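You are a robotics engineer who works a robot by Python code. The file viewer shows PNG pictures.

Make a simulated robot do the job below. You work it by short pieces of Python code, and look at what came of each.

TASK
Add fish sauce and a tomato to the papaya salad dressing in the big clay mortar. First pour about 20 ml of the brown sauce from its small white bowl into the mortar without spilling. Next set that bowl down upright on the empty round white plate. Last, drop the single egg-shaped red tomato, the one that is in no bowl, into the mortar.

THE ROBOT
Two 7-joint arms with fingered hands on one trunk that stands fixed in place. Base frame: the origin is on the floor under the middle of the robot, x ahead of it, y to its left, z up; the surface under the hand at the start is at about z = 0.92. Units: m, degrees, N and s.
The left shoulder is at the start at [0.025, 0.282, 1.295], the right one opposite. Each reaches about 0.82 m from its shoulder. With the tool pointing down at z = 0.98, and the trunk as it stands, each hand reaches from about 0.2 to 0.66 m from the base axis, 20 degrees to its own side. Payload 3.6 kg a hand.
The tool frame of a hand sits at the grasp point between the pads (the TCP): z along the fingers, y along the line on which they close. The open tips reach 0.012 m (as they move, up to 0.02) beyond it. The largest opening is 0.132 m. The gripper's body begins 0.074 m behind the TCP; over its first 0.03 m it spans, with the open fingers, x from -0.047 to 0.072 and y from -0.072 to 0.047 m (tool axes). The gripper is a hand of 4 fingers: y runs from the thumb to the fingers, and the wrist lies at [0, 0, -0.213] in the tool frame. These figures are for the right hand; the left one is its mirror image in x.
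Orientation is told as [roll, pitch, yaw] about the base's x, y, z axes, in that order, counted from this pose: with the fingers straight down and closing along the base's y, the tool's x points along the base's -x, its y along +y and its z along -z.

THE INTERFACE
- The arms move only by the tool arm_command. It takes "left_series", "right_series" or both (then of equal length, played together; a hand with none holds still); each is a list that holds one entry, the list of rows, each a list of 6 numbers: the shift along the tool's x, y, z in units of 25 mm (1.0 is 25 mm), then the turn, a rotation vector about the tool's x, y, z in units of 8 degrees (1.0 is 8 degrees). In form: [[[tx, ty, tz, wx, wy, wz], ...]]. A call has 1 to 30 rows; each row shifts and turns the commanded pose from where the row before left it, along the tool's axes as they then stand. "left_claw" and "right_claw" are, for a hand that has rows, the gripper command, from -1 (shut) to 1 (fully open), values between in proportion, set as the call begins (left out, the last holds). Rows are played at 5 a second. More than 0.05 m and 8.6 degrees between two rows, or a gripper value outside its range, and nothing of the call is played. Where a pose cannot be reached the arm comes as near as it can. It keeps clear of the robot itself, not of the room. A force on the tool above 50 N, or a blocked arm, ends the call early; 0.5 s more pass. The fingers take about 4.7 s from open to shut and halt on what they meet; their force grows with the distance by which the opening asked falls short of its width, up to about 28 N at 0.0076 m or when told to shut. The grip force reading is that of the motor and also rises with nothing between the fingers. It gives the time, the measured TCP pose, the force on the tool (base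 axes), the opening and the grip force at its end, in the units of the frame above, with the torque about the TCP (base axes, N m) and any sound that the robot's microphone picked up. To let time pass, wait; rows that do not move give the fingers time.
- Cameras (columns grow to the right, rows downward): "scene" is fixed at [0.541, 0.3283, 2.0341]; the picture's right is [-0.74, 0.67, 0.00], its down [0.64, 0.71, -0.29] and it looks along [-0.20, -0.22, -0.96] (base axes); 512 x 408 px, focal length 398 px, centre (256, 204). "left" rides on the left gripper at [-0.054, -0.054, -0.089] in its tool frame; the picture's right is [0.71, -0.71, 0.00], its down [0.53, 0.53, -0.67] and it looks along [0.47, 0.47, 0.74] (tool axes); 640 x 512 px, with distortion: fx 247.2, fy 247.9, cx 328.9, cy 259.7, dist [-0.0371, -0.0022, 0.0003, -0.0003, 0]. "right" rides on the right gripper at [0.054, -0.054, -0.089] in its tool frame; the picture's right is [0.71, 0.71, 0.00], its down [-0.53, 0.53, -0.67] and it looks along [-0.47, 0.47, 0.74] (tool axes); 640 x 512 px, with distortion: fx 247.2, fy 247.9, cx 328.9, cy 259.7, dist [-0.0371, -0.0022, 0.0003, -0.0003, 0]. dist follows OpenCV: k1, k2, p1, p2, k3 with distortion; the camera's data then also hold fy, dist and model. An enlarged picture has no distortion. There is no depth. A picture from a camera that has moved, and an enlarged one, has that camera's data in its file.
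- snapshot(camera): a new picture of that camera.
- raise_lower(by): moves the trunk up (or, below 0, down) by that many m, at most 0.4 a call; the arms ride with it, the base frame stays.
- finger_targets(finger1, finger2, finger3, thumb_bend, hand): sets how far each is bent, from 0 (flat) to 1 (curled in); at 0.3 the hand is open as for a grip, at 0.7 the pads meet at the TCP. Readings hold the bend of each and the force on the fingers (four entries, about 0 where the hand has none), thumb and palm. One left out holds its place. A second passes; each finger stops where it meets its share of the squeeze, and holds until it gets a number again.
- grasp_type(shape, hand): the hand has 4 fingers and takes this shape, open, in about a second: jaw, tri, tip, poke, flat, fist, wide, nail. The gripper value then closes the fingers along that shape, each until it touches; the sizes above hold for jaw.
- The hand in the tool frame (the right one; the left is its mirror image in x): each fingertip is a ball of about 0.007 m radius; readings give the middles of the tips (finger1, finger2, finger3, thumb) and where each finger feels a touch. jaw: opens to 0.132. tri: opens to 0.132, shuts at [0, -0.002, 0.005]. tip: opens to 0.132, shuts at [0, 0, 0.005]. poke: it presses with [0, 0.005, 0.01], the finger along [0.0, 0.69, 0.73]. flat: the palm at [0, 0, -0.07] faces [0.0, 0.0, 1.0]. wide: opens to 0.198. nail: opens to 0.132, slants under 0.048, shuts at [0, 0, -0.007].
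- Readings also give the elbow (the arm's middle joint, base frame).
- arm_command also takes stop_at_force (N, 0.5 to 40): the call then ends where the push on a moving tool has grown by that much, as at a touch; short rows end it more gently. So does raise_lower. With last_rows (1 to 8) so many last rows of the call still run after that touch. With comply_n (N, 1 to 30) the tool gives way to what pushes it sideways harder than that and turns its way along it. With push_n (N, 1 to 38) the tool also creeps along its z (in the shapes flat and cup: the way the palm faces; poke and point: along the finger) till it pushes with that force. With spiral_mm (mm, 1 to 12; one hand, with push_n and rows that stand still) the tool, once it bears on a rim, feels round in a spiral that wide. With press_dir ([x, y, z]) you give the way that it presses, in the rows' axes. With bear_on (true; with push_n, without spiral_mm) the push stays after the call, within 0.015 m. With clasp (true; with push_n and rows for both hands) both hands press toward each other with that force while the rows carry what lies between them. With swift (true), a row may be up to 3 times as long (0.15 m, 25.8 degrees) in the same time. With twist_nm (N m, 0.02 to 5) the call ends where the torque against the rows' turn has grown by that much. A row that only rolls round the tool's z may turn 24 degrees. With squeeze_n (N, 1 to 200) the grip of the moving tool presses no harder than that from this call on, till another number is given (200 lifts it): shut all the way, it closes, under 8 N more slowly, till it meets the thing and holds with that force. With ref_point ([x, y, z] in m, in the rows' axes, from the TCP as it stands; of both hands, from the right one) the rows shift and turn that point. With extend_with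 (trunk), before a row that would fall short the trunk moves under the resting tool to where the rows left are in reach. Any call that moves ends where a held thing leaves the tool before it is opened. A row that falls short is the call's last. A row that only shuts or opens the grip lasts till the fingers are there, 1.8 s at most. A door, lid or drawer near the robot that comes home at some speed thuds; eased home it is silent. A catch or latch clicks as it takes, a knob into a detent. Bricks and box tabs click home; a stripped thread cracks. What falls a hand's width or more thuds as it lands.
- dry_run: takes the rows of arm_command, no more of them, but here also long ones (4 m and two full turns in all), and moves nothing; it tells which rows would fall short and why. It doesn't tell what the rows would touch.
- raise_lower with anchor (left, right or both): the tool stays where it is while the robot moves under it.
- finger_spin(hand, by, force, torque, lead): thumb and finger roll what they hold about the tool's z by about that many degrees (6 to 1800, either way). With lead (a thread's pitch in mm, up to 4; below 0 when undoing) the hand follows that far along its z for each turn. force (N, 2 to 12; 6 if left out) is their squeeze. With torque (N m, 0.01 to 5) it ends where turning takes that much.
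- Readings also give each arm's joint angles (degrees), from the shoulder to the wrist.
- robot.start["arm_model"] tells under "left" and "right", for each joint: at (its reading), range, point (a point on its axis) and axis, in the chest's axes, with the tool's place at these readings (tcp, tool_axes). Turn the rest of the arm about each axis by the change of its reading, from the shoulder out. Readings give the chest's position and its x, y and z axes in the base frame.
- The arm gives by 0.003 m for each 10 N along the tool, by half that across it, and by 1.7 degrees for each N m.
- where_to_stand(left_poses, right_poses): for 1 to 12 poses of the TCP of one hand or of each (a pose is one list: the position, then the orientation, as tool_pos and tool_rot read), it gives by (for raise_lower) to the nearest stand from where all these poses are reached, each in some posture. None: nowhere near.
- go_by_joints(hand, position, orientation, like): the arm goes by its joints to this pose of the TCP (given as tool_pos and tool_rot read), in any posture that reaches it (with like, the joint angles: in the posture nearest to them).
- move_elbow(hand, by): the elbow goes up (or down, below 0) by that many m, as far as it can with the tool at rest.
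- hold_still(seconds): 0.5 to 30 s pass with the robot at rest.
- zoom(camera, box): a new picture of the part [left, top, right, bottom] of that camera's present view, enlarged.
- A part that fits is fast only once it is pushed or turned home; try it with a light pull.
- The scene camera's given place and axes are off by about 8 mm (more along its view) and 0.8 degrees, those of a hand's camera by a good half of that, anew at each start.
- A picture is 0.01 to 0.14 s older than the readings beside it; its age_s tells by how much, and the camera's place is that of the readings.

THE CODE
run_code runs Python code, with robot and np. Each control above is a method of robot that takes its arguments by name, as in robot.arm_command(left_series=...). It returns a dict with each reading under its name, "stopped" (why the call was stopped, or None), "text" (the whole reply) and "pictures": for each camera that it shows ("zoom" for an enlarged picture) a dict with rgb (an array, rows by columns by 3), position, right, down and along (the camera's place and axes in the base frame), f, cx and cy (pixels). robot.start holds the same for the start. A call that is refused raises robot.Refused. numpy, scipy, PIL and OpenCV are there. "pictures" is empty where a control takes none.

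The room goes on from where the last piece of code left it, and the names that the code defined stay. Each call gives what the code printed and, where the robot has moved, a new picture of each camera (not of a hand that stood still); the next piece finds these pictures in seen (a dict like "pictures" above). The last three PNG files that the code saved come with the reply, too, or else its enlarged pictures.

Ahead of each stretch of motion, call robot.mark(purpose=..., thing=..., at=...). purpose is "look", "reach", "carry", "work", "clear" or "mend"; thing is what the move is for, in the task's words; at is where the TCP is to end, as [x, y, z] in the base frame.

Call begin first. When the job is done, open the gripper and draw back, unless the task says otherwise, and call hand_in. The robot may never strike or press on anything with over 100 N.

Request:
begin()

```text
The code runs in /workdir/runs/start0.
clock: 0.0
left_tool_pos: [0.2313, 0.35, 1.4521]
left_tool_rot: [0.0, 0.0, 0.0]
left_ft_force: [0.2, 0.1, 0.3]
left_moment: [-0.02, 0.01, 0.01]
left_finger_gap: 0.1318
left_finger_force: 0.1
left_shape: jaw
left_bend: [0.3, 0.3, 0.3, 0.3]
left_finger forces: [0.1, 0.0, 0.1, 0.0, 0.0, 0.1]
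left_fingertips: [[-0.073, 0.0, 0.0044], [0.0006, 0.0729, 0.0048], [0.0735, 0.0006, 0.0052], [-0.0003, -0.0729, 0.0049]]
left_joint angles: [13.8, 136.9, 29.1, 100.5, -30.3, 112.2, -54.9]
left_elbow: [0.0112, 0.4859, 1.5348]
right_tool_pos: [0.3484, 0.0621, 1.3339]
right_tool_rot: [0.0, 0.1, -0.1]
right_ft_force: [-0.6, -0.2, -1.2]
right_moment: [0.02, 0.0, 0.02]
right_finger_gap: 0.1322
right_finger_force: 0.0
right_shape: jaw
right_bend: [0.3, 0.3, 0.3, 0.3]
right_finger forces: [0.0, 0.0, 0.0, 0.0, 0.0, 0.0]
right_fingertips: [[0.0715, 0.0008, 0.0049], [0.0, 0.0716, 0.005], [-0.0718, 0.0004, 0.0051], [-0.0001, -0.0729, 0.0048]]
right_joint angles: [113.2, 16.2, -55.3, 75.3, 108.0, -109.6, -0.2]
right_elbow: [0.3184, -0.2055, 1.4427]
trunk travel left (down, up): [-0.57, 0.106]
chest position: [0.0019, 0.0, 1.2934]
chest axes: [[1.0, -0.0003, -0.0034], [0.0003, 1.0, -0.0001], [0.0034, 0.0001, 1.0]]
at 0 s; pictures: scene, right, left
```

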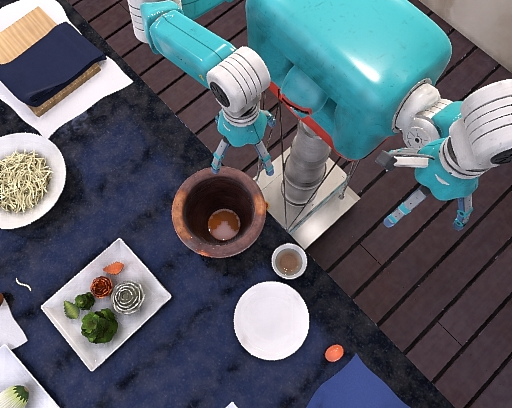

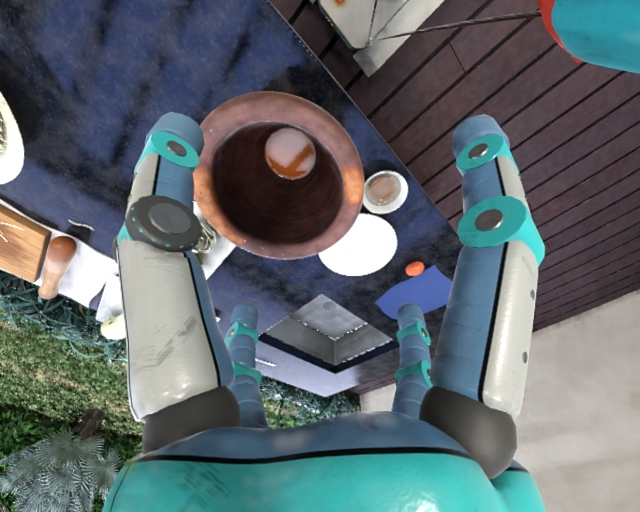

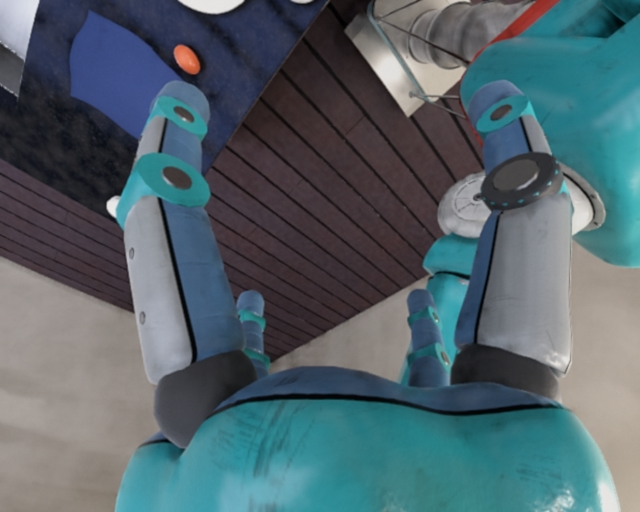

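```python
from PIL import Image
import cv2, json
st = robot.start
print({k:(v if k not in('pictures','text') else None) for k,v in st.items()})
for k,p in st['pictures'].items():
    print(k,{a:b for a,b in p.items() if a!='rgb'})
def save(p,name):
    Image.fromarray(np.asarray(p['rgb']).astype(np.uint8)).save(name)
z1=robot.zoom(camera='scene',box=[255,230,325,290])['pictures']['zoom']; save(z1,'z1.png')
z2=robot.zoom(camera='right',box=[345,155,425,225])['pictures']['zoom']; save(z2,'z2.png')
z3=robot.zoom(camera='scene',box=[160,150,360,380])['pictures']['zoom']; save(z3,'z3.png')
print({a:b for a,b in z1.items() if a!='rgb'},z1['rgb'].shape)
```

```text
{'stopped': None, 'text': None, 'clock': 0.0, 'left_tool_pos': [0.2313, 0.35, 1.4521], 'left_tool_rot': [0.0, 0.0, 0.0], 'left_ft_force': [0.2, 0.1, 0.3], 'left_moment': [-0.02, 0.01, 0.01], 'left_finger_gap': 0.1318, 'left_finger_force': 0.1, 'left_shape': 'jaw', 'left_bend': [0.3, 0.3, 0.3, 0.3], 'left_finger forces': [0.1, 0.0, 0.1, 0.0, 0.0, 0.1], 'left_fingertips': [[-0.073, 0.0, 0.0044], [0.0006, 0.0729, 0.0048], [0.0735, 0.0006, 0.0052], [-0.0003, -0.0729, 0.0049]], 'left_joint angles': [13.8, 136.9, 29.1, 100.5, -30.3, 112.2, -54.9], 'left_elbow': [0.0112, 0.4859, 1.5348], 'right_tool_pos': [0.3484, 0.0621, 1.3339], 'right_tool_rot': [0.0, 0.1, -0.1], 'right_ft_force': [-0.6, -0.2, -1.2], 'right_moment': [0.02, 0.0, 0.02], 'right_finger_gap': 0.1322, 'right_finger_force': 0.0, 'right_shape': 'jaw', 'right_bend': [0.3, 0.3, 0.3, 0.3], 'right_finger forces': [0.0, 0.0, 0.0, 0.0, 0.0, 0.0], 'right_fingertips': [[0.0715, 0.0008, 0.0049], [0.0, 0.0716, 0.005], [-0.0718, 0.0004, 0.0051], [-0.0001, -0.0729, 0.0048]], 'right_joint angles': [113.2, 16.2, -55.3, 75.3, 108.0, -109.6, -0.2], 'right_elbow': [0.3184, -0.2055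, 1.4427], 'trunk travel left (down, up)': [-0.57, 0.106], 'chest position': [0.0019, 0.0, 1.2934], 'chest axes': [[1.0, -0.0003, -0.0034], [0.0003, 1.0, -0.0001], [0.0034, 0.0001, 1.0]], 'pictures': None, 'arm_model': {'left': {'at': [13.84, 136.89, 29.08, 100.54, -30.3, 112.23, -54.94], 'range': [[-66.0, 170.0], [-23.0, 147.0], [-147.0, 147.0], [2.0, 144.0], [-164.0, 164.0], [-115.0, 115.0], [-172.0, 172.0]], 'point': [[0.0192, 0.2145, 0.0015], [0.024, 0.2824, 0.0021], [0.0129, 0.3467, 0.0691], [0.0087, 0.4849, 0.2407], [0.079, 0.4534, 0.2991], [0.2271, 0.3492, 0.3737], [0.2273, 0.3492, 0.3187]], 'axis': [[0.0002, -0.9553, -0.2956], [0.9708, -0.0707, 0.2291], [0.1189, -0.6876, -0.7162], [0.6538, 0.5971, -0.4647], [-0.7564, 0.5318, -0.3808], [0.5745, 0.8185, 0.0021], [-0.0035, -0.0001, 1.0]], 'slides': [False, False, False, False, False, False, False], 'tcp': [0.2279, 0.3492, 0.1608], 'tool_axes': [[-1.0, 0.0, -0.0035], [0.0, 1.0, 0.0001], [0.0035, 0.0001, -1.0]]}, 'right': {'at': [113.17, 16.19, -55.31, 75.34, 108.05, -109.65, -0.21], 'range': [[-66.0, 170.0], [-23.0, 147.0], [-147.0, 147.0], [2.0, 144.0], [-164.0, 164.0], [-115.0, 115.0], [-172.0, 172.0]], 'point': [[0.0192, -0.2146, 0.0015], [0.0377, -0.2744, 0.0283], [0.1237, -0.262, 0.063], [0.3175, -0.2056, 0.1514], [0.3454, -0.122, 0.1911], [0.346, 0.0624, 0.2571], [0.3463, 0.0624, 0.2021]], 'axis': [[-0.0002, -0.9554, 0.2955], [0.394, -0.2716, -0.8781], [0.919, 0.1329, 0.3712], [-0.3149, -0.3191, 0.8939], [0.003, 0.9415, 0.3371], [1.0, -0.0047, 0.0041], [0.0041, 0.0009, -1.0]], 'slides': [False, False, False, False, False, False, False], 'tcp': [0.3469, 0.0626, 0.0442], 'tool_axes': [[-1.0, 0.001, -0.0041], [0.001, 1.0, 0.0009], [0.0041, 0.0009, -1.0]]}}}
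scene {'position': array([0.541 , 0.3283, 2.0341]), 'right': array([-0.7395,  0.6732,  0.    ]), 'down': array([ 0.644 ,  0.7074, -0.2914]), 'along': array([-0.1961, -0.2154, -0.9566]), 'f': 398.3, 'cx': 256.0, 'cy': 204.0, 'age_s': 0.109}
right {'position': array([0.2947, 0.0081, 1.4225]), 'right': array([-0.7065,  0.7077,  0.001 ]), 'down': array([0.5269, 0.525 , 0.6684]), 'along': array([ 0.4725,  0.4728, -0.7439]), 'f': 247.2, 'cx': 328.9, 'cy': 259.7, 'fy': 247.9, 'dist': array([-0.0371, -0.0022,  0.0003, -0.0003,  0.    ]), 'model': 'radial', 'age_s': 0.038}
left {'position': array([0.2835, 0.2969, 1.5384]), 'right': array([-7.071e-01, -7.071e-01,  4.000e-04]), 'down': array([-0.5261,  0.5265,  0.6679]), 'along': array([-0.4725,  0.4722, -0.7442]), 'f': 247.2, 'cx': 328.9, 'cy': 259.7, 'fy': 247.9, 'dist': array([-0.0371, -0.0022,  0.0003, -0.0003,  0.    ]), 'model': 'radial', 'age_s': 0.051}
{'position': array([0.541 , 0.3283, 2.0341]), 'right': array([-0.7395,  0.6732,  0.    ]), 'down': array([ 0.644 ,  0.7074, -0.2914]), 'along': array([-0.1961, -0.2154, -0.9566]), 'f': 2708.4, 'cx': 24.8, 'cy': -176.8, 'age_s': 0.109} (408, 512, 3)
at 0 s; pictures: z1.png, z2.png, z3.png
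```

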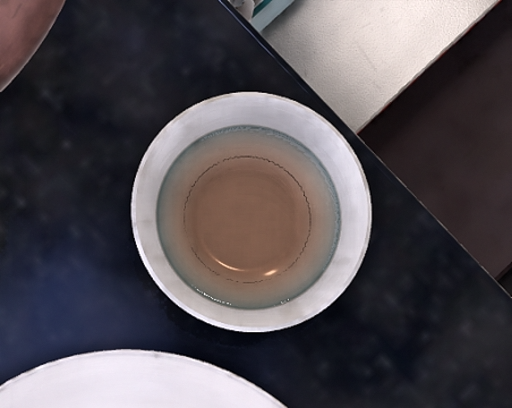

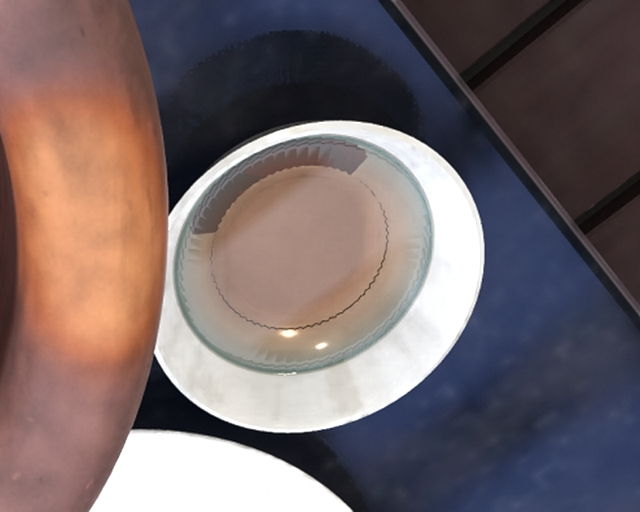

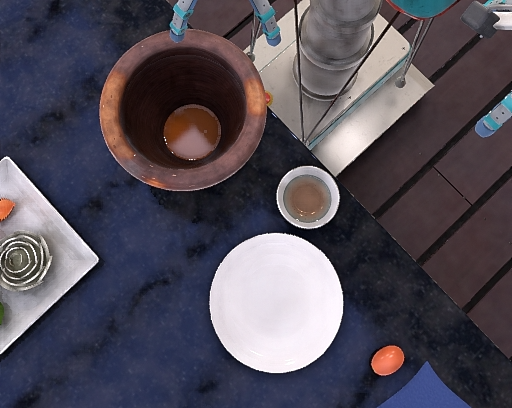

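```python
Z={}
Z['sb']=z1; Z['rb']=z2
def zz(name,cam,box,sv=True):
    p=robot.zoom(camera=cam,box=box)['pictures']['zoom']; Z[name]=p
    if sv: save(p,name+'.png')
    return p
zz('sm','scene',[155,160,285,264]); zz('rm','right',[170,80,390,270]); zz('lt','left',[140,0,340,160])
```

```text
at 0 s; pictures: sm.png, rm.png, lt.png
```

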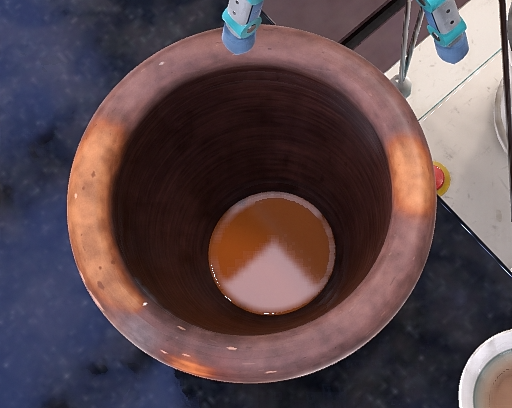

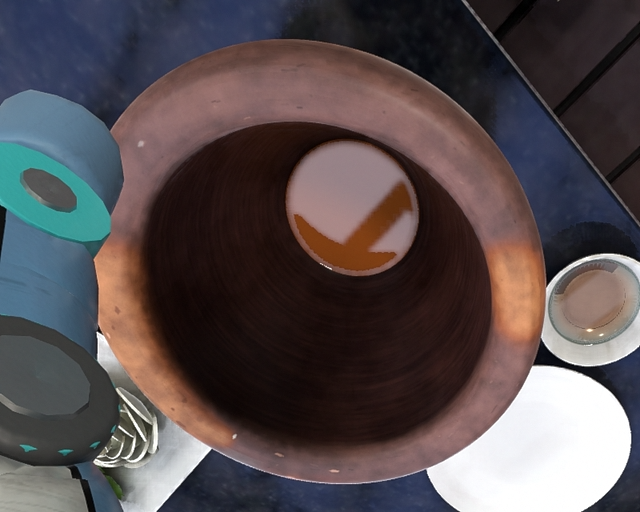

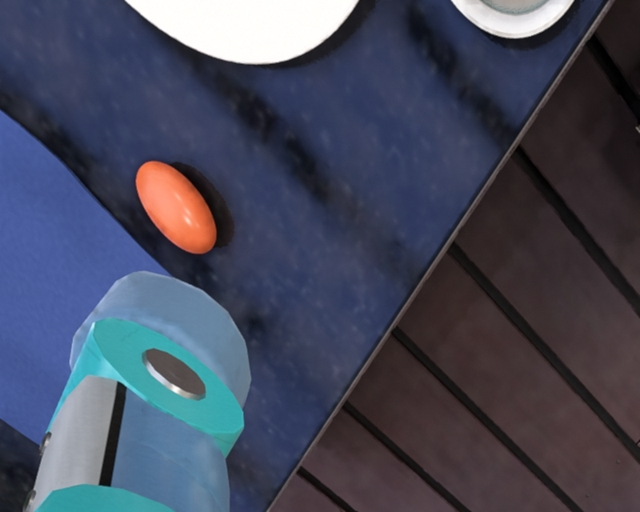

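```python
zz('st','scene',[295,320,375,384]); zz('rt','right',[375,235,455,300]); zz('rp','right',[305,195,415,285])
```

```text
at 0 s; pictures: st.png, rt.png, rp.png
```

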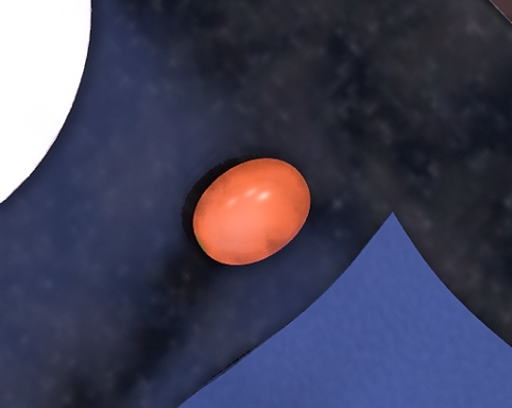

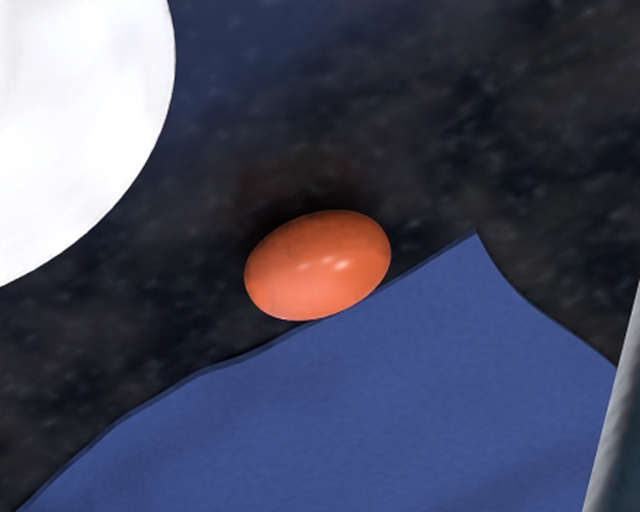

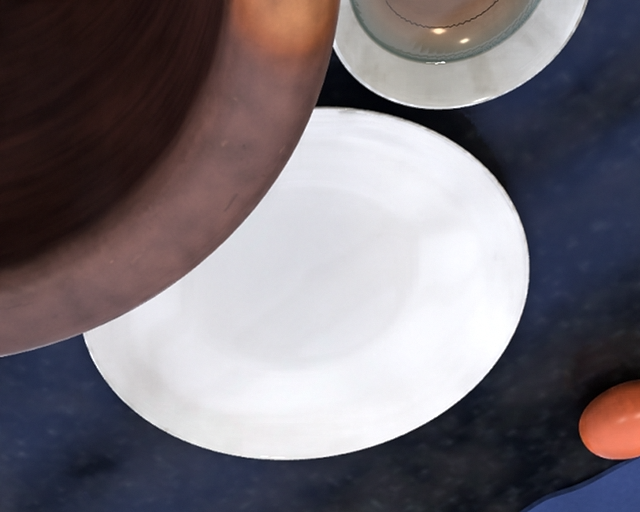

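```python
from scipy.optimize import least_squares
from scipy.spatial.transform import Rotation as Rot
from scipy import ndimage as ndi
np.set_printoptions(precision=4,suppress=True,linewidth=150)
def ray(p,uv):
    uv=np.atleast_2d(np.array(uv,float))
    fy=p.get('fy',p['f'])
    if p.get('dist') is not None and np.any(p['dist']):
        K=np.array([[p['f'],0,p['cx']],[0,fy,p['cy']],[0,0,1]])
        xy=cv2.undistortPoints(uv[:,None,:],K,np.array(p['dist']))[:,0,:]
    else:
        xy=np.c_[(uv[:,0]-p['cx'])/p['f'],(uv[:,1]-p['cy'])/fy]
    d=xy[:,:1]*p['right']+xy[:,1:]*p['down']+p['along']
    return d/np.linalg.norm(d,axis=1,keepdims=True)
def onz(p,uv,z):
    d=ray(p,uv); t=(z-p['position'][2])/d[:,2]
    return p['position']+d*t[:,None]
def proj(p,P):
    P=np.atleast_2d(P)-p['position']
    x=P@p['right']/(P@p['along']); y=P@p['down']/(P@p['along'])
    if p.get('dist') is not None and np.any(p['dist']):
        k1,k2,p1,p2,k3=p['dist']; r2=x*x+y*y; s=1+k1*r2+k2*r2*r2
        x,y=x*s+2*p1*x*y+p2*(r2+2*x*x),y*s+p1*(r2+2*y*y)+2*p2*x*y
    return np.c_[x*p['f']+p['cx'],y*p.get('fy',p['f'])+p['cy']]
def tri(obs):
    A=np.zeros((3,3));b=np.zeros(3)
    for p,uv in obs:
        d=ray(p,uv)[0];M=np.eye(3)-np.outer(d,d);A+=M;b+=M@p['position']
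    X=np.linalg.solve(A,b)
    return X,[float(np.linalg.norm(np.cross(X-p['position'],ray(p,uv)[0]))) for p,uv in obs]
print('tomato',tri([(Z['st'],(251,211)),(Z['rt'],(318,265)),(Z['lt'],(176,207))]))
print(tri([(Z['rt'],(318,265)),(Z['lt'],(176,207))]))
print('cloth corner',tri([(Z['st'],(393,212)),(Z['rt'],(477,232))]))
pts={
'bowl':{'sb':[(131,210),(250,91),(372,213),(252,332),(166,126),(338,128),(338,296),(166,296)],'rb':[(343,120),(485,254),(288,433),(155,355),(170,212),(440,158),(420,380),(200,406)]},
'liq':{'sb':[(156,215),(250,125),(341,215),(250,309)],'rb':[(174,275),(326,133),(434,235),(288,374)]},
'mortar_o':{'sm':[(67,205),(436,200),(252,383),(280,26),(120,335),(380,333),(120,80),(385,75)],'rm':[(290,39),(546,285),(340,484),(96,280),(160,80),(480,120),(490,425),(170,425)]},
'mortar_i':{'sm':[(113,205),(392,200),(252,336),(252,65)],'rm':[(290,122),(492,300),(335,443),(145,265)]},
'mliq':{'sm':[(208,255),(335,250),(272,192),(270,315)],'rm':[(286,203),(420,212),(350,140),(355,276)]},
}
def fitc(obs,x0):
    def res(x):
        r=[]
        for p,uv in obs:
            P=onz(p,uv,x[2]); r+=list(np.linalg.norm(P[:,:2]-x[:2],axis=1)-x[3])
        return np.array(r)
    s=least_squares(res,x0); return s.x,np.sqrt(np.mean(s.fun**2))
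def fit2(P):
    A=np.c_[2*P[:,:2],np.ones(len(P))]; s=np.linalg.lstsq(A,(P[:,:2]**2).sum(1),rcond=None)[0]
    r=np.sqrt(s[2]+s[0]**2+s[1]**2); return np.array([s[0],s[1],r,np.std(np.linalg.norm(P[:,:2]-s[:2],axis=1))])
Z['s3']=z3
pts['plate']={'s3':[(209,302),(343,302),(276,233),(276,373)],'rp':[(330,107),(529,270),(290,460),(84,338),(470,157),(450,410),(150,422)]}
for n,o in pts.items():
    x,e=fitc([(Z[k],v) for k,v in o.items()],[.35,.2,1,.05]); print(n,x,e)
    for k,v in o.items(): print('   ',k,fit2(onz(Z[k],v,x[2])))
```

```text
tomato (array([0.4522, 0.5033, 0.9505]), [0.016097920305265818, 0.007850945635462866, 0.009787888298878913])
(array([0.4607, 0.5024, 0.9427]), [0.003048356949407433, 0.0030483569494072827])
cloth corner (array([0.4049, 0.5516, 0.9259]), [0.01171513183419888, 0.011715131834198774])
bowl [0.3723 0.2604 0.9627 0.0481] 0.007822224490117801
    sb [0.3628 0.266  0.0478 0.0003]
    rb [0.3809 0.2532 0.0471 0.0003]
liq [0.3723 0.2606 0.9466 0.0378] 0.007827958817846089
    sb [0.3627 0.266  0.0371 0.0001]
    rb [0.3806 0.2533 0.037  0.0001]
mortar_o [0.4373 0.0733 1.137  0.1103] 0.0063852890712956705
    sm [0.4319 0.0796 0.1112 0.0007]
    rm [0.4429 0.0666 0.1091 0.0029]
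mortar_i [0.4362 0.0724 1.1343 0.0832] 0.00599882146895756
    sm [0.4308 0.0786 0.084  0.0005]
    rm [0.4421 0.0661 0.0818 0.0002]
mliq [-304.5474  327.3303    1.5124  447.2777] 0.011774902748119138
    sm [0.4854 0.203  0.0218 0.    ]
    rm [ 0.2633 -0.0042  0.009   0.    ]
plate [0.5131 0.3369 0.9505 0.0977] 0.007465028943995173
    s3 [0.5021 0.3449 0.0988 0.0001]
    rp [0.5186 0.3304 0.0976 0.0004]
at 0 s; pictures: none, as the robot has not moved
```

```python
R0=np.diag([-1.,1,-1])
def rotm(rpy): return Rot.from_euler('xyz',rpy,degrees=True).as_matrix()@R0
def rpy(R): return Rot.from_matrix(R@R0.T).as_euler('xyz',degrees=True)
def pose(r,h): return np.array(r[h+'_tool_pos']),rotm(r[h+'_tool_rot'])
def tips(r,h):
    p,R=pose(r,h); return p+np.array(r[h+'_fingertips'])@R.T
def draw(p,P,name,scale=2,col=(255,0,0),rad=3):
    im=cv2.resize(np.asarray(p['rgb']).astype(np.uint8),None,fx=scale,fy=scale,interpolation=cv2.INTER_CUBIC)
    for u,v in proj(p,P): cv2.circle(im,(int(round((u+.5)*scale-.5)),int(round((v+.5)*scale-.5))),rad,col,-1)
    Image.fromarray(im).save(name)
a=zz('srh','scene',[170,40,320,185],False); draw(a,tips(st,'right'),'a.png')
b=zz('slh','scene',[365,110,512,240],False); draw(b,tips(st,'left'),'b.png')
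print(proj(a,tips(st,'right'))*2,proj(b,tips(st,'left'))*2)
```

```text
[[621.8543 487.1713]
 [607.6896 756.2172]
 [308.0291 744.0059]
 [329.0051 470.5655]] [[203.8696 730.174 ]
 [634.9996 748.192 ]
 [597.4277 353.0924]
 [184.5517 335.5113]]
at 0 s; pictures: a.png, b.png
```

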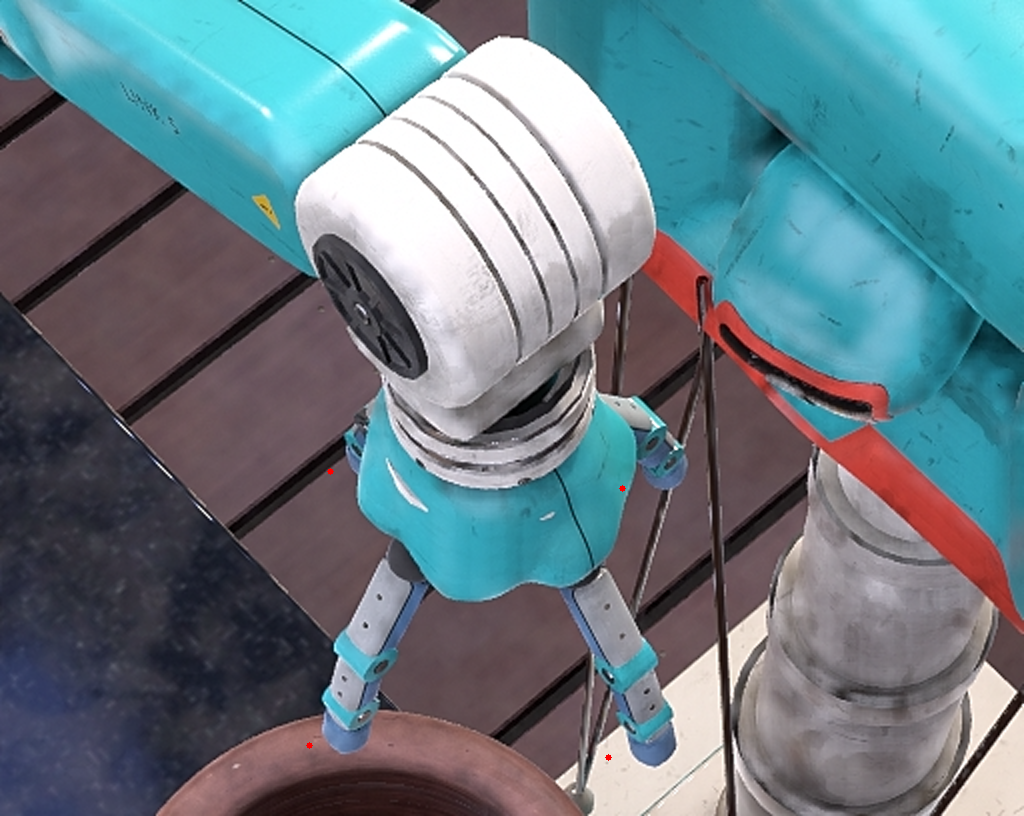

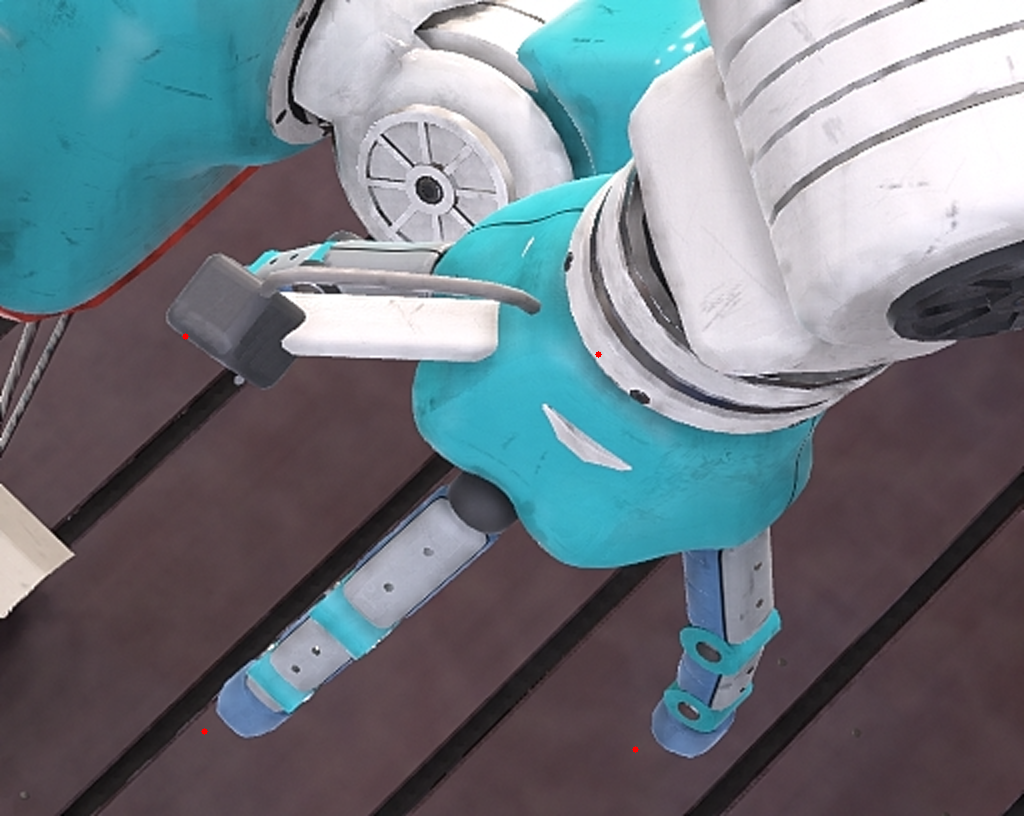

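```python
tipz={}
for h in('left','right'):
    uv=proj(st['pictures'][h],tips(st,h)); ims=[]
    for i,(u,v) in enumerate(uv):
        p=robot.zoom(camera=h,box=[int(u-60),int(v-48),int(u+60),int(v+48)])['pictures']['zoom']; tipz[h,i]=p
        im=np.asarray(p['rgb']).astype(np.uint8).copy()
        c=tips(st,h)[i]; d=c-p['position']; D=np.linalg.norm(d); d/=D
        e1=np.cross(d,[0,0,1]); e1/=np.linalg.norm(e1); e2=np.cross(d,e1)
        t=np.linspace(0,2*np.pi,60)
        for x,y in proj(p,np.r_[c+0.007*(np.outer(np.cos(t),e1)+np.outer(np.sin(t),e2)),[c]]): cv2.circle(im,(int(round(x)),int(round(y))),2,(255,0,0),-1)
        ims.append(im)
    Image.fromarray(np.vstack([np.hstack(ims[:2]),np.hstack(ims[2:])])).save(h+'_t.png')
```

```text
at 0 s; pictures: left_t.png, right_t.png
```

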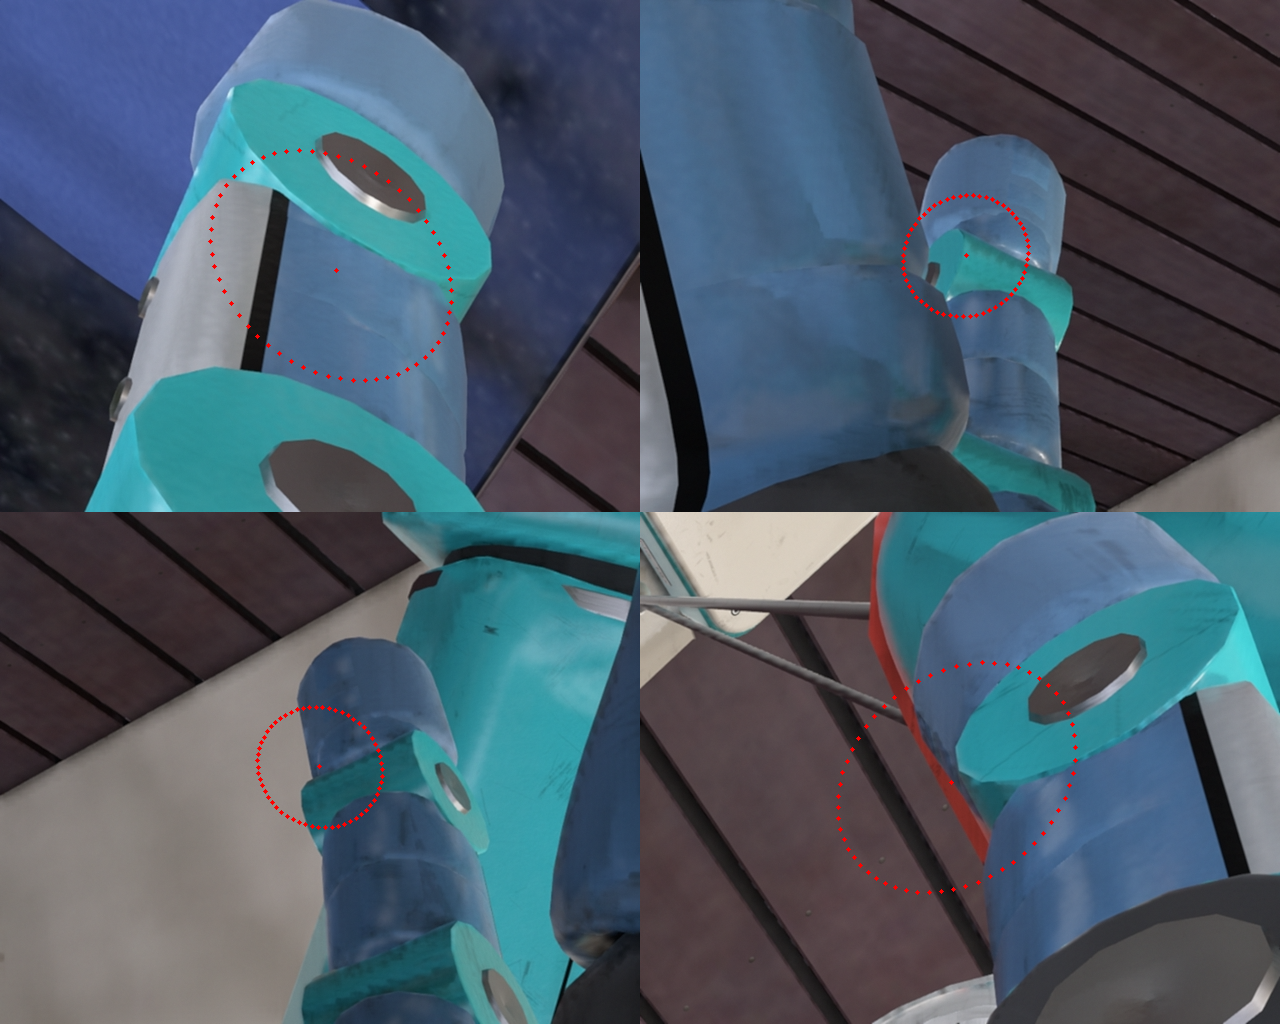

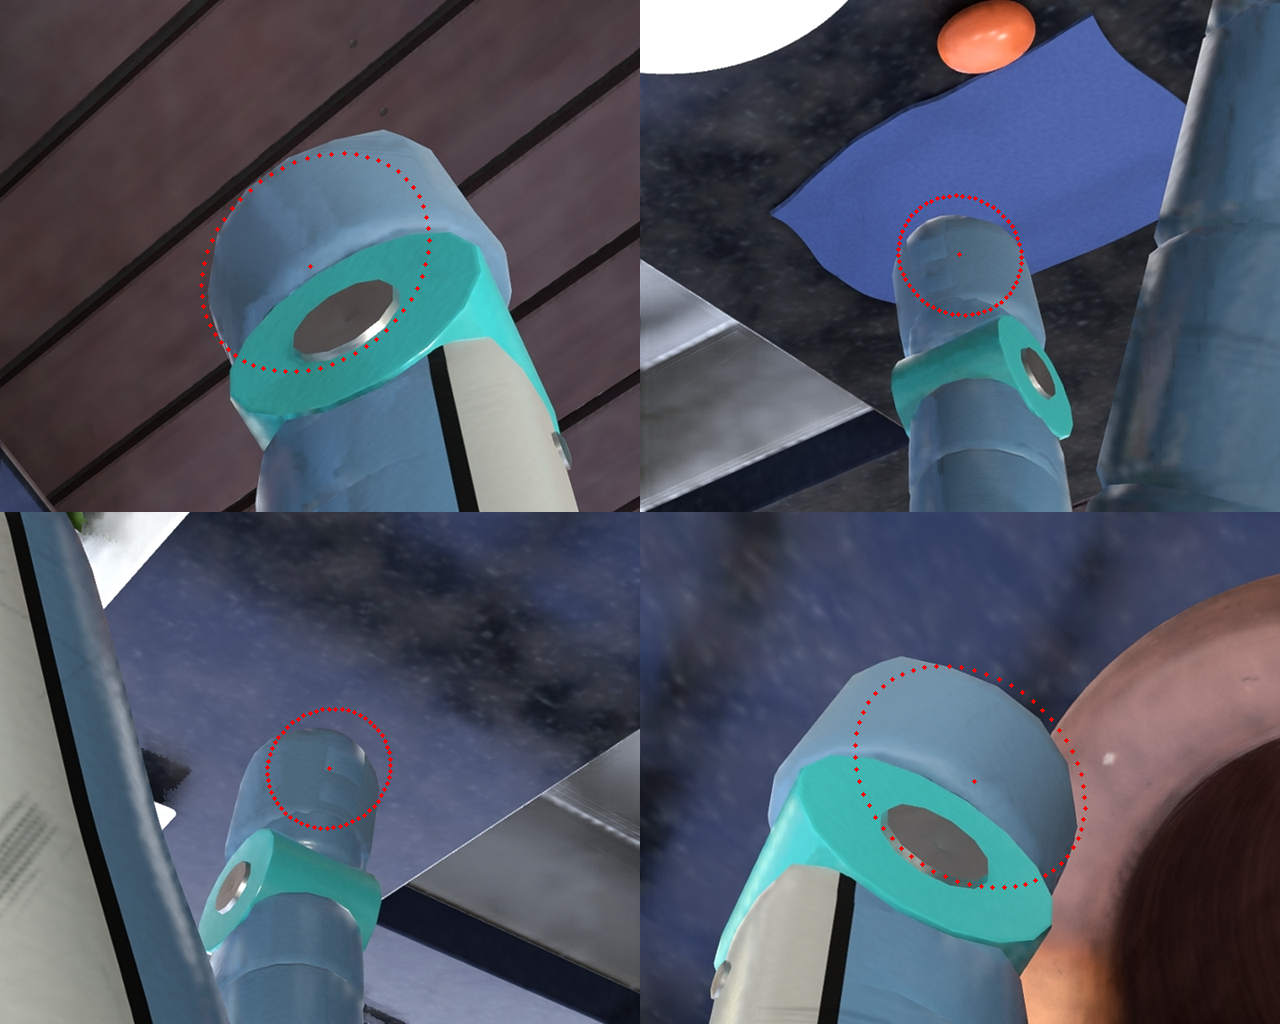

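```python
CAL={'scene':np.zeros(6),'left':np.zeros(6),'right':np.zeros(6)}
def corr(p,c):
    A=np.c_[p['right'],p['down'],p['along']]
    B=A@Rot.from_rotvec(c[3:]).as_matrix()
    q=dict(p); q['position']=p['position']+A@c[:3]; q['right'],q['down'],q['along']=B.T
    return q
camof=lambda k:{'s':'scene','l':'left','r':'right'}[k[0]]
for i in range(4): Z['lT%d'%i]=tipz['left',i]; Z['rT%d'%i]=tipz['right',i]
TL,TR=tips(st,'left'),tips(st,'right')
known=[('srh',(332,233),TR[0]),('srh',(326,371),TR[1]),('srh',(173,365),TR[2]),('slh',(124,353),TL[0]),('slh',(344,362),TL[1]),
('lT0',(365,125),TL[0]),('lT1',(357,197),TL[1]),('lT2',(362,188),TL[2]),('lT3',(410,128),TL[3]),
('rT0',(340,250),TR[0]),('rT1',(318,276),TR[1]),('rT2',(312,278),TR[2]),('rT3',(305,263),TR[3])]
points={'tom':([('st',(251,211)),('rt',(318,265)),('lt',(176,207))],[.46,.5,.94]),'cl':([('st',(393,212)),('rt',(477,232))],[.41,.55,.925])}
pts['bowl']['lt']=[(515,39),(470,22),(555,22)]
pts['plate']['lt']=[(255,64),(170,38),(325,42)]
circ0={'bowl':[.38,.255,.963,.047],'liq':[.38,.255,.947,.037],'mortar_i':[.44,.07,1.134,.083],'mliq':[.44,.07,.96,.043],'plate':[.517,.33,.945,.098]}
def BA(known,points,pts,circ0,ksig=0.0015):
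    cams=['scene','left','right']; pn=list(points); cn=list(circ0)
    x0=np.r_[np.concatenate([CAL[c] for c in cams]),np.concatenate([points[k][1] for k in pn]),np.concatenate([circ0[k] for k in cn])]
    def res(x):
        C={c:x[6*i:6*i+6] for i,c in enumerate(cams)}; r=[]
        for c in cams:
            s=np.r_[[.008,.008,.012],[np.radians(.6)]*3]*(1 if c=='scene' else .55); r+=list(C[c]/s)
        Q={}
        def q(k):
            if k not in Q: Q[k]=corr(Z[k],C[camof(k)])
            return Q[k]
        for k,uv,P in known: r+=list(np.cross(P-q(k)['position'],ray(q(k),uv)[0])/ksig)
        o=18
        for n in pn:
            for k,uv in points[n][0]: r+=list(np.cross(x[o:o+3]-q(k)['position'],ray(q(k),uv)[0])/.001)
            o+=3
        for n in cn:
            c=x[o:o+4]; o+=4
            for k,uv in pts[n].items():
                P=onz(q(k),uv,c[2]); r+=list((np.linalg.norm(P[:,:2]-c[:2],axis=1)-c[3])/.0007*min(1,np.sqrt(8/len(uv))))
        return np.array(r)
    s=least_squares(res,x0); x=s.x
    sd=np.sqrt(np.diag(np.linalg.inv(s.jac.T@s.jac)))
    out={}
    for i,c in enumerate(cams): CAL[c]=x[6*i:6*i+6]; print(c,CAL[c][:3],np.degrees(CAL[c][3:]))
    o=18
    for n in pn: out[n]=x[o:o+3]; print(n,out[n],sd[o:o+3]); o+=3
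    for n in cn: out[n]=x[o:o+4]; print(n,out[n],sd[o:o+4]); o+=4
    print('cost',s.cost,len(s.fun)); return out
O=BA(known,points,pts,circ0)
def cz(k): return corr(Z[k],CAL[camof(k)])
print(onz(cz('st'),[(199,245),(304,178),(222,171),(280,252)],O['tom'][2]))
print('mortar outer',fit2(onz(cz('sm'),pts['mortar_o']['sm'],O['mortar_i'][2]-.005)))
```

```text
scene [-0.0038 -0.0043 -0.0031] [-0.8068 -0.7877  0.2968]
left [-0.0045  0.0071  0.0035] [-0.1569  0.1998  0.4451]
right [ 0.0005 -0.0014  0.0027] [-0.0486  0.0727 -0.0832]
tom [0.4605 0.5122 0.9316] [0.0022 0.0028 0.0046]
cl [0.4162 0.5548 0.9152] [0.0022 0.0032 0.005 ]
bowl [0.3831 0.2609 0.9482 0.0483] [0.0016 0.0015 0.0036 0.0003]
liq [0.383  0.261  0.9314 0.0378] [0.0016 0.0016 0.0039 0.0003]
mortar_i [0.4481 0.0698 1.12   0.0852] [0.0012 0.001  0.0021 0.0005]
mliq [0.4499 0.0699 0.9769 0.0443] [0.0015 0.0013 0.0035 0.0004]
plate [0.5247 0.3411 0.9345 0.1005] [0.0021 0.0018 0.004  0.0006]
cost 14.76366337964719 129
[[0.4852 0.5073 0.9316]
 [0.4353 0.518  0.9316]
 [0.4581 0.4936 0.9316]
 [0.4628 0.5313 0.9316]]
mortar outer [0.4484 0.0686 0.114  0.0006]
at 0 s; pictures: none, as the robot has not moved
```

```python
from scipy.interpolate import CubicSpline, PchipInterpolator
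last=st
def rows_from(p,R,poses):
    rows=[]
    for q,S in poses:
        rows.append([float(v) for v in np.r_[R.T@(q-p)/0.025,np.degrees(Rot.from_matrix(R.T@S).as_rotvec())/8]]); p,R=q,S
    return rows
def ease(n):
    t=np.arange(1,n+1)/n; return .25*t+.75*(3*t*t-2*t**3)
def bez(ctrl,s):
    from math import comb
    ctrl=np.array(ctrl,float); m=len(ctrl)-1; t=np.linspace(0,1,400)
    P=sum(comb(m,i)*np.outer(t**i*(1-t)**(m-i),ctrl[i]) for i in range(m+1))
    L=np.r_[0,np.cumsum(np.linalg.norm(np.diff(P,axis=0),axis=1))]+t*1e-9
    return np.c_[[np.interp(s*L[-1],L,P[:,k]) for k in range(3)]].T
def slerp(R,S,s): return R@Rot.from_rotvec(Rot.from_matrix(R.T@S).as_rotvec()*s).as_matrix()
def path(p,R,ctrl,S,n):
    s=ease(n); P=bez([p]+list(ctrl),s); return [(P[i],slerp(R,S,s[i])) for i in range(n)]
def tilt(az,th,yaw):
    d=np.array([np.cos(np.radians(az)),np.sin(np.radians(az)),0]); ax=np.cross([0,0,1],d)
    return Rot.from_rotvec(ax*np.radians(th)).as_matrix()@rotm([0,0,yaw])
pl,Rl=pose(last,'left'); pr,Rr=pose(last,'right')
A=np.array
seq=[(A([.38,.268,1.05]),rotm([0,0,45])),(A([.383,.261,.945]),rotm([0,0,45])),(A([.38,.265,1.19]),rotm([0,0,35])),(A([.47,.05,1.19]),rotm([0,0,0])),(A([.46,.055,1.185]),tilt(135,60,0)),(A([.47,.05,1.19]),rotm([0,0,0])),(A([.525,.34,1.17]),rotm([0,0,0])),(A([.525,.34,.95]),rotm([0,0,0])),(A([.5,.42,1.05]),rotm([0,0,0])),(A([.46,.512,.94]),rotm([0,0,-12])),(A([.46,.3,1.18]),rotm([0,0,-12])),(A([.448,.07,1.18]),rotm([0,0,-12])),(A([.448,.07,1.08]),rotm([0,0,-12]))]
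print(robot.dry_run(left_series=[rows_from(pl,Rl,seq)])['text'])
print(robot.dry_run(right_series=[rows_from(pr,Rr,[(A([.32,-.16,1.27]),rotm([0,0,8]))])])['text'])
```

```text
left hand would fall short: row 1, 2, 3, 4, 5, 6, 7, 8, 9, 10, 11, 12, 13 (row 1: joint 1, 2 at its end (1 is at the shoulder); short by 0.039 m and 4.0 degrees; the last pose is in reach with the trunk moved by 0.05 m; with extend_with the robot looks for a place from which the rows are in reach)
left fingertips at the last pose, as now bent (base frame): [[0.518, 0.054, 1.075], [0.462, 0.141, 1.075], [0.375, 0.084, 1.075], [0.431, -0.002, 1.075]]
every row is in reach
right fingertips at the last pose, as now bent (base frame): [[0.249, -0.169, 1.266], [0.31, -0.088, 1.266], [0.392, -0.149, 1.266], [0.331, -0.232, 1.266]]
at 0 s; pictures: scene
```

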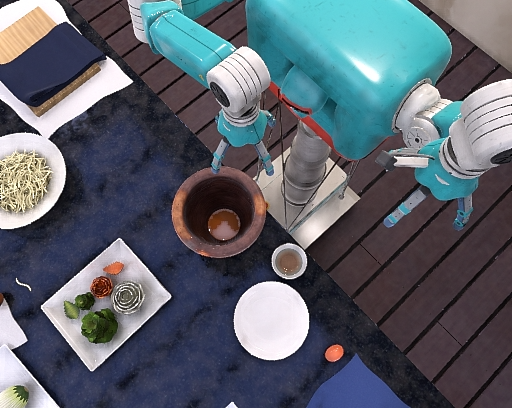

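```python
AM=st['arm_model']
CH=A(st['chest position']); CA=A(st['chest axes']).T
def fk(h,q,full=False):
    m=AM[h]; R=np.eye(3); t=np.zeros(3); J=[]
    for i in range(7):
        a=A(m['axis'][i]); a=a/np.linalg.norm(a); c=A(m['point'][i])
        J.append(CH+CA@(R@c+t))
        Ri=Rot.from_rotvec(a*np.radians(q[i]-m['at'][i])).as_matrix()
        t=t+R@(c-Ri@c); R=R@Ri
    p=CH+CA@(R@A(m['tcp'])+t); T=CA@R@A(m['tool_axes']).T
    return (p,T,A(J)) if full else (p,T)
print(fk('left',AM['left']['at'],True))
def ik(h,p,R,q0,w=1e-4,fix=None):
    rg=A(AM[h]['range'])
    def res(q):
        a,T=fk(h,q); return np.r_[(a-p)*5,Rot.from_matrix(R.T@T).as_rotvec(),(q-q0)*w]
    s=least_squares(res,np.clip(q0,rg[:,0]+.1,rg[:,1]-.1),bounds=(rg[:,0],rg[:,1])); return s.x,np.linalg.norm(s.fun[:6])
rng=np.random.default_rng(0); rg=A(AM['left']['range']); sols=[]
for i in range(60):
    q,e=ik('left',*seq[0],rng.uniform(rg[:,0],rg[:,1]),w=1e-6)
    if e<1e-3: sols.append(q)
sols.sort(key=lambda q:q[1])
for q in sols: print(np.round(q),fk('left',q,True)[2][3])
```

```text
(array([0.2305, 0.3491, 1.4534]), array([[-1.    ,  0.0003,  0.0001],
       [ 0.0003,  1.    , -0.    ],
       [-0.0001,  0.    , -1.    ]]), array([[0.0212, 0.2145, 1.2948],
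       [0.026 , 0.2824, 1.2954],
       [0.0151, 0.3467, 1.3624],
       [0.0116, 0.4849, 1.534 ],
       [0.0821, 0.4534, 1.5922],
       [0.2304, 0.3492, 1.6663],
       [0.2304, 0.3492, 1.6113]]))
[  38.   48.  -29.  121. -111.  115.   15.] [0.222  0.483  1.1506]
[  38.   48.  -29.  121. -111.  115.   15.] [0.222  0.483  1.1506]
[  38.   49.  -30.  121. -110.  114.   15.] [0.2225 0.4853 1.1543]
[  39.   50.  -30.  121.   70. -114. -165.] [0.2228 0.4869 1.1571]
[ 125.   52. -147.  121.  -66.   32.   12.] [0.2692 0.3903 1.5007]
[ 125.   52. -147.  121.  -66.   32.   12.] [0.2692 0.3903 1.5007]
[ 125.   52. -147.  121.  -66.   32.   12.] [0.2691 0.3908 1.5004]
[  41.   53.  -34.  121.   73. -109. -163.] [0.2251 0.4962 1.175 ]
[ 124.   54. -144.  121.  -69.   35.   14.] [0.2681 0.4025 1.4935]
[  43.   55.  -38.  121. -106.  106.   18.] [0.227  0.5026 1.1896]
[ 116.   61. -133.  121.  -77.   44.   19.] [0.2639 0.4392 1.4654]
[  51.   62.  -49.  121.   79.  -97. -160.] [0.2323 0.5151 1.2324]
[ 112.   64. -127.  121.  -80.   49.   20.] [0.2614 0.4556 1.4487]
[ 90.  70. -99. 122. -88.  66.  22.] [0.2511 0.5006 1.3773]
[ 76.  71. -82. 122. -92.  76.  22.] [0.2452 0.5142 1.3336]
[ 81.  71. -88. 122. -91.  72.  22.] [0.2474 0.5099 1.3507]
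[ 82.  71. -88. 122. -91.  72.  22.] [0.2475 0.5097 1.3514]
at 0 s; pictures: none, as the robot has not moved
```

```python
q0=A(AM['left']['at'])
pre=(A([.375,.29,1.13]),rotm([0,0,45]))
for g in ([76,71,-82,122,-92,76,22],[72,85,-65,122,-92,76,22],[65,75,-55,122,-92,90,22]):
    q1,e=ik('left',*pre,A(g,float)); print(np.round(q1),e)
    for s in np.linspace(0,1,9):
        p,T,J=fk('left',q0+(q1-q0)*s,True); print('  ',p,np.round(rpy(T)),J[3])
q=A([72,85,-65,122,-92,76,22.])
for p,R in [pre]+seq:
    q,e=ik('left',p,R,q); print(p,np.round(q),round(e,4),fk('left',q,True)[2][3])
```

```text
[ 83.  78. -76. 124. -81.  83.  17.] 1.1537497425187894e-05
   [0.2305 0.3491 1.4534] [-0. -0. -0.] [0.0116 0.4849 1.534 ]
   [0.2498 0.3932 1.4222] [-4. -2. 14.] [0.0072 0.5172 1.5023]
   [0.2721 0.4222 1.3806] [-8. -0. 25.] [0.0144 0.5438 1.4684]
   [0.2971 0.4327 1.333 ] [-10.   2.  34.] [0.0329 0.5634 1.4355]
   [0.3229 0.4243 1.2841] [-10.   5.  40.] [0.0612 0.5746 1.4067]
   [0.3462 0.3998 1.2379] [-8.  7. 44.] [0.0968 0.5767 1.3848]
   [0.3637 0.3645 1.1966] [-6.  6. 46.] [0.1367 0.5696 1.3715]
   [0.3732 0.3255 1.1608] [-3.  4. 46.] [0.1775 0.5537 1.368 ]
   [0.375 0.29  1.13 ] [-0. -0. 45.] [0.2159 0.5298 1.3743]
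[ 76.  77. -67. 123. -82.  87.  18.] 1.3619858687140391e-05
   [0.2305 0.3491 1.4534] [-0. -0. -0.] [0.0116 0.4849 1.534 ]
   [0.2491 0.393  1.422 ] [-4. -1. 14.] [0.0089 0.5173 1.5022]
   [0.2703 0.4224 1.3807] [-7. -0. 25.] [0.0168 0.5441 1.4681]
   [0.2941 0.4341 1.3334] [-8.  2. 34.] [0.0352 0.5638 1.4343]
   [0.3189 0.4277 1.2847] [-8.  5. 40.] [0.0627 0.5753 1.4038]
   [0.342  0.4052 1.2384] [-7.  6. 44.] [0.0975 0.578  1.379 ]
   [0.3602 0.3709 1.1969] [-4.  6. 46.] [0.1369 0.5716 1.3616]
   [0.3715 0.3304 1.1609] [-2.  4. 46.] [0.178  0.5563 1.3527]
   [0.375 0.29  1.13 ] [-0. -0. 45.] [0.2178 0.5329 1.3527]
[ 66.  74. -55. 123. -85.  94.  19.] 6.044746551528539e-06
   [0.2305 0.3491 1.4534] [-0. -0. -0.] [0.0116 0.4849 1.534 ]
   [0.248  0.3932 1.4216] [-3. -1. 13.] [0.0113 0.5182 1.5015]
   [0.2678 0.4232 1.3802] [-6.  0. 24.] [0.0206 0.5454 1.4662]
   [0.2902 0.4363 1.333 ] [-7.  3. 33.] [0.0393 0.5654 1.4306]
   [0.3138 0.432  1.2844] [-6.  5. 39.] [0.0665 0.5771 1.3971]
   [0.3365 0.4116 1.2379] [-5.  6. 43.] [0.1005 0.5798 1.3679]
   [0.3557 0.3782 1.1962] [-3.  5. 45.] [0.1393 0.5734 1.3447]
   [0.3691 0.3361 1.1602] [-1.  3. 46.] [0.1803 0.558  1.3288]
   [0.375 0.29  1.13 ] [-0. -0. 45.] [0.221  0.5341 1.3205]
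[0.375 0.29  1.13 ] [ 76.  77. -67. 123. -82.  87.  18.] 0.0 [0.2178 0.5329 1.3527]
[0.38  0.268 1.05 ] [ 69.  69. -73. 122. -94.  81.  22.] 0.0 [0.242  0.5182 1.3091]
[0.383 0.261 0.945] [  60.   61.  -79.  114. -107.   73.   22.] 0.0 [0.2521 0.5023 1.2497]
[0.38  0.265 1.19 ] [ 82.  73. -62. 120. -76.  95.  11.] 0.0 [0.237  0.5147 1.3707]
[0.47 0.05 1.19] [ 95.  31. -69.  82. -82.  97. -19.] 0.0001 [0.3487 0.3102 1.3654]
[0.46  0.055 1.185] [  54.   47.  -46.  130. -139.   63.   -2.] 0.0001 [0.2762 0.4543 1.1985]
[0.47 0.05 1.19] [ 83.  23. -48.  81. -99. 112. -19.] 0.0001 [0.3538 0.2932 1.2972]
[0.525 0.34  1.17 ] [ 69.  56. -43.  81. -98. 109. -55.] 0.0 [0.285  0.4733 1.291 ]
[0.525 0.34  0.95 ] [  51.   48.  -51.   75. -111.   87.  -59.] 0.0 [0.2648 0.464  1.1903]
[0.5  0.42 1.05] [  52.   64.  -44.   84. -102.   95.  -64.] 0.0 [0.2292 0.5211 1.2452]
[0.46  0.512 0.94 ] [  37.   68.  -45.   77. -103.   79.  -89.] 0.0 [0.1793 0.5458 1.2154]
[0.46 0.3  1.18] [ 68.  62. -44. 100. -90. 109. -51.] 0.0 [0.2668 0.4948 1.3003]
[0.448 0.07  1.18 ] [ 82.  30. -53.  91. -94. 109. -27.] 0.0 [0.3504 0.3269 1.3016]
[0.448 0.07  1.08 ] [  73.   29.  -59.   92. -102.  100.  -28.] 0.0 [0.3423 0.3356 1.2468]
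at 0 s; pictures: none, as the robot has not moved
```

```python
zz('spool0','scene',[183,191,265,257],False); zz('rpool0','right',[237,110,343,196],False)
zz('splate','scene',[215,275,329,366],False)
robot.mark(purpose='reach',thing='small white bowl of brown sauce',at=[.383,.261,.945])
last=robot.go_by_joints(hand='left',position=[.375,.29,1.13],orientation=[0,0,45],like=[83,78,-76,124,-81,83,17])
print(last['text'])
```

```text
clock: 4.2
left_tool_pos: [0.3759, 0.2909, 1.131]
left_tool_rot: [0.0, 0.0, 45.0]
left_ft_force: [0.0, -0.2, 0.1]
left_moment: [-0.01, 0.0, 0.0]
left_finger_gap: 0.1318
left_finger_force: 0.1
left_shape: jaw
left_bend: [0.3, 0.3, 0.3, 0.3]
left_finger forces: [0.1, 0.1, 0.0, 0.0, 0.0, 0.0]
left_fingertips: [[-0.073, 0.0, 0.0044], [0.0006, 0.0729, 0.0048], [0.0735, 0.0006, 0.0052], [-0.0003, -0.0729, 0.0049]]
left_joint angles: [83.3, 78.6, -76.2, 123.6, -80.3, 83.1, 17.1]
left_elbow: [0.2156, 0.5302, 1.3731]
right_tool_pos: [0.3488, 0.0623, 1.3338]
right_tool_rot: [0.0, 0.1, -0.1]
right_ft_force: [0.7, -0.3, -0.5]
right_moment: [-0.01, -0.01, 0.0]
right_finger_gap: 0.1322
right_finger_force: 0.0
right_shape: jaw
right_bend: [0.3, 0.3, 0.3, 0.3]
right_finger forces: [0.0, 0.0, 0.0, 0.0, 0.0, 0.1]
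right_fingertips: [[0.0715, 0.0008, 0.0049], [0.0, 0.0716, 0.005], [-0.0718, 0.0004, 0.0051], [-0.0001, -0.0729, 0.0048]]
right_joint angles: [113.2, 16.1, -55.3, 75.2, 108.1, -109.7, -0.2]
right_elbow: [0.318, -0.2052, 1.4429]
trunk travel left (down, up): [-0.57, 0.106]
chest position: [0.0022, -0.0001, 1.2932]
chest axes: [[1.0, -0.0001, -0.0036], [0.0001, 1.0, 0.0], [0.0036, 0.0, 1.0]]
at 4 s; pictures: scene, left, 024_zoom.png, 025_zoom.png, 026_zoom.png
```

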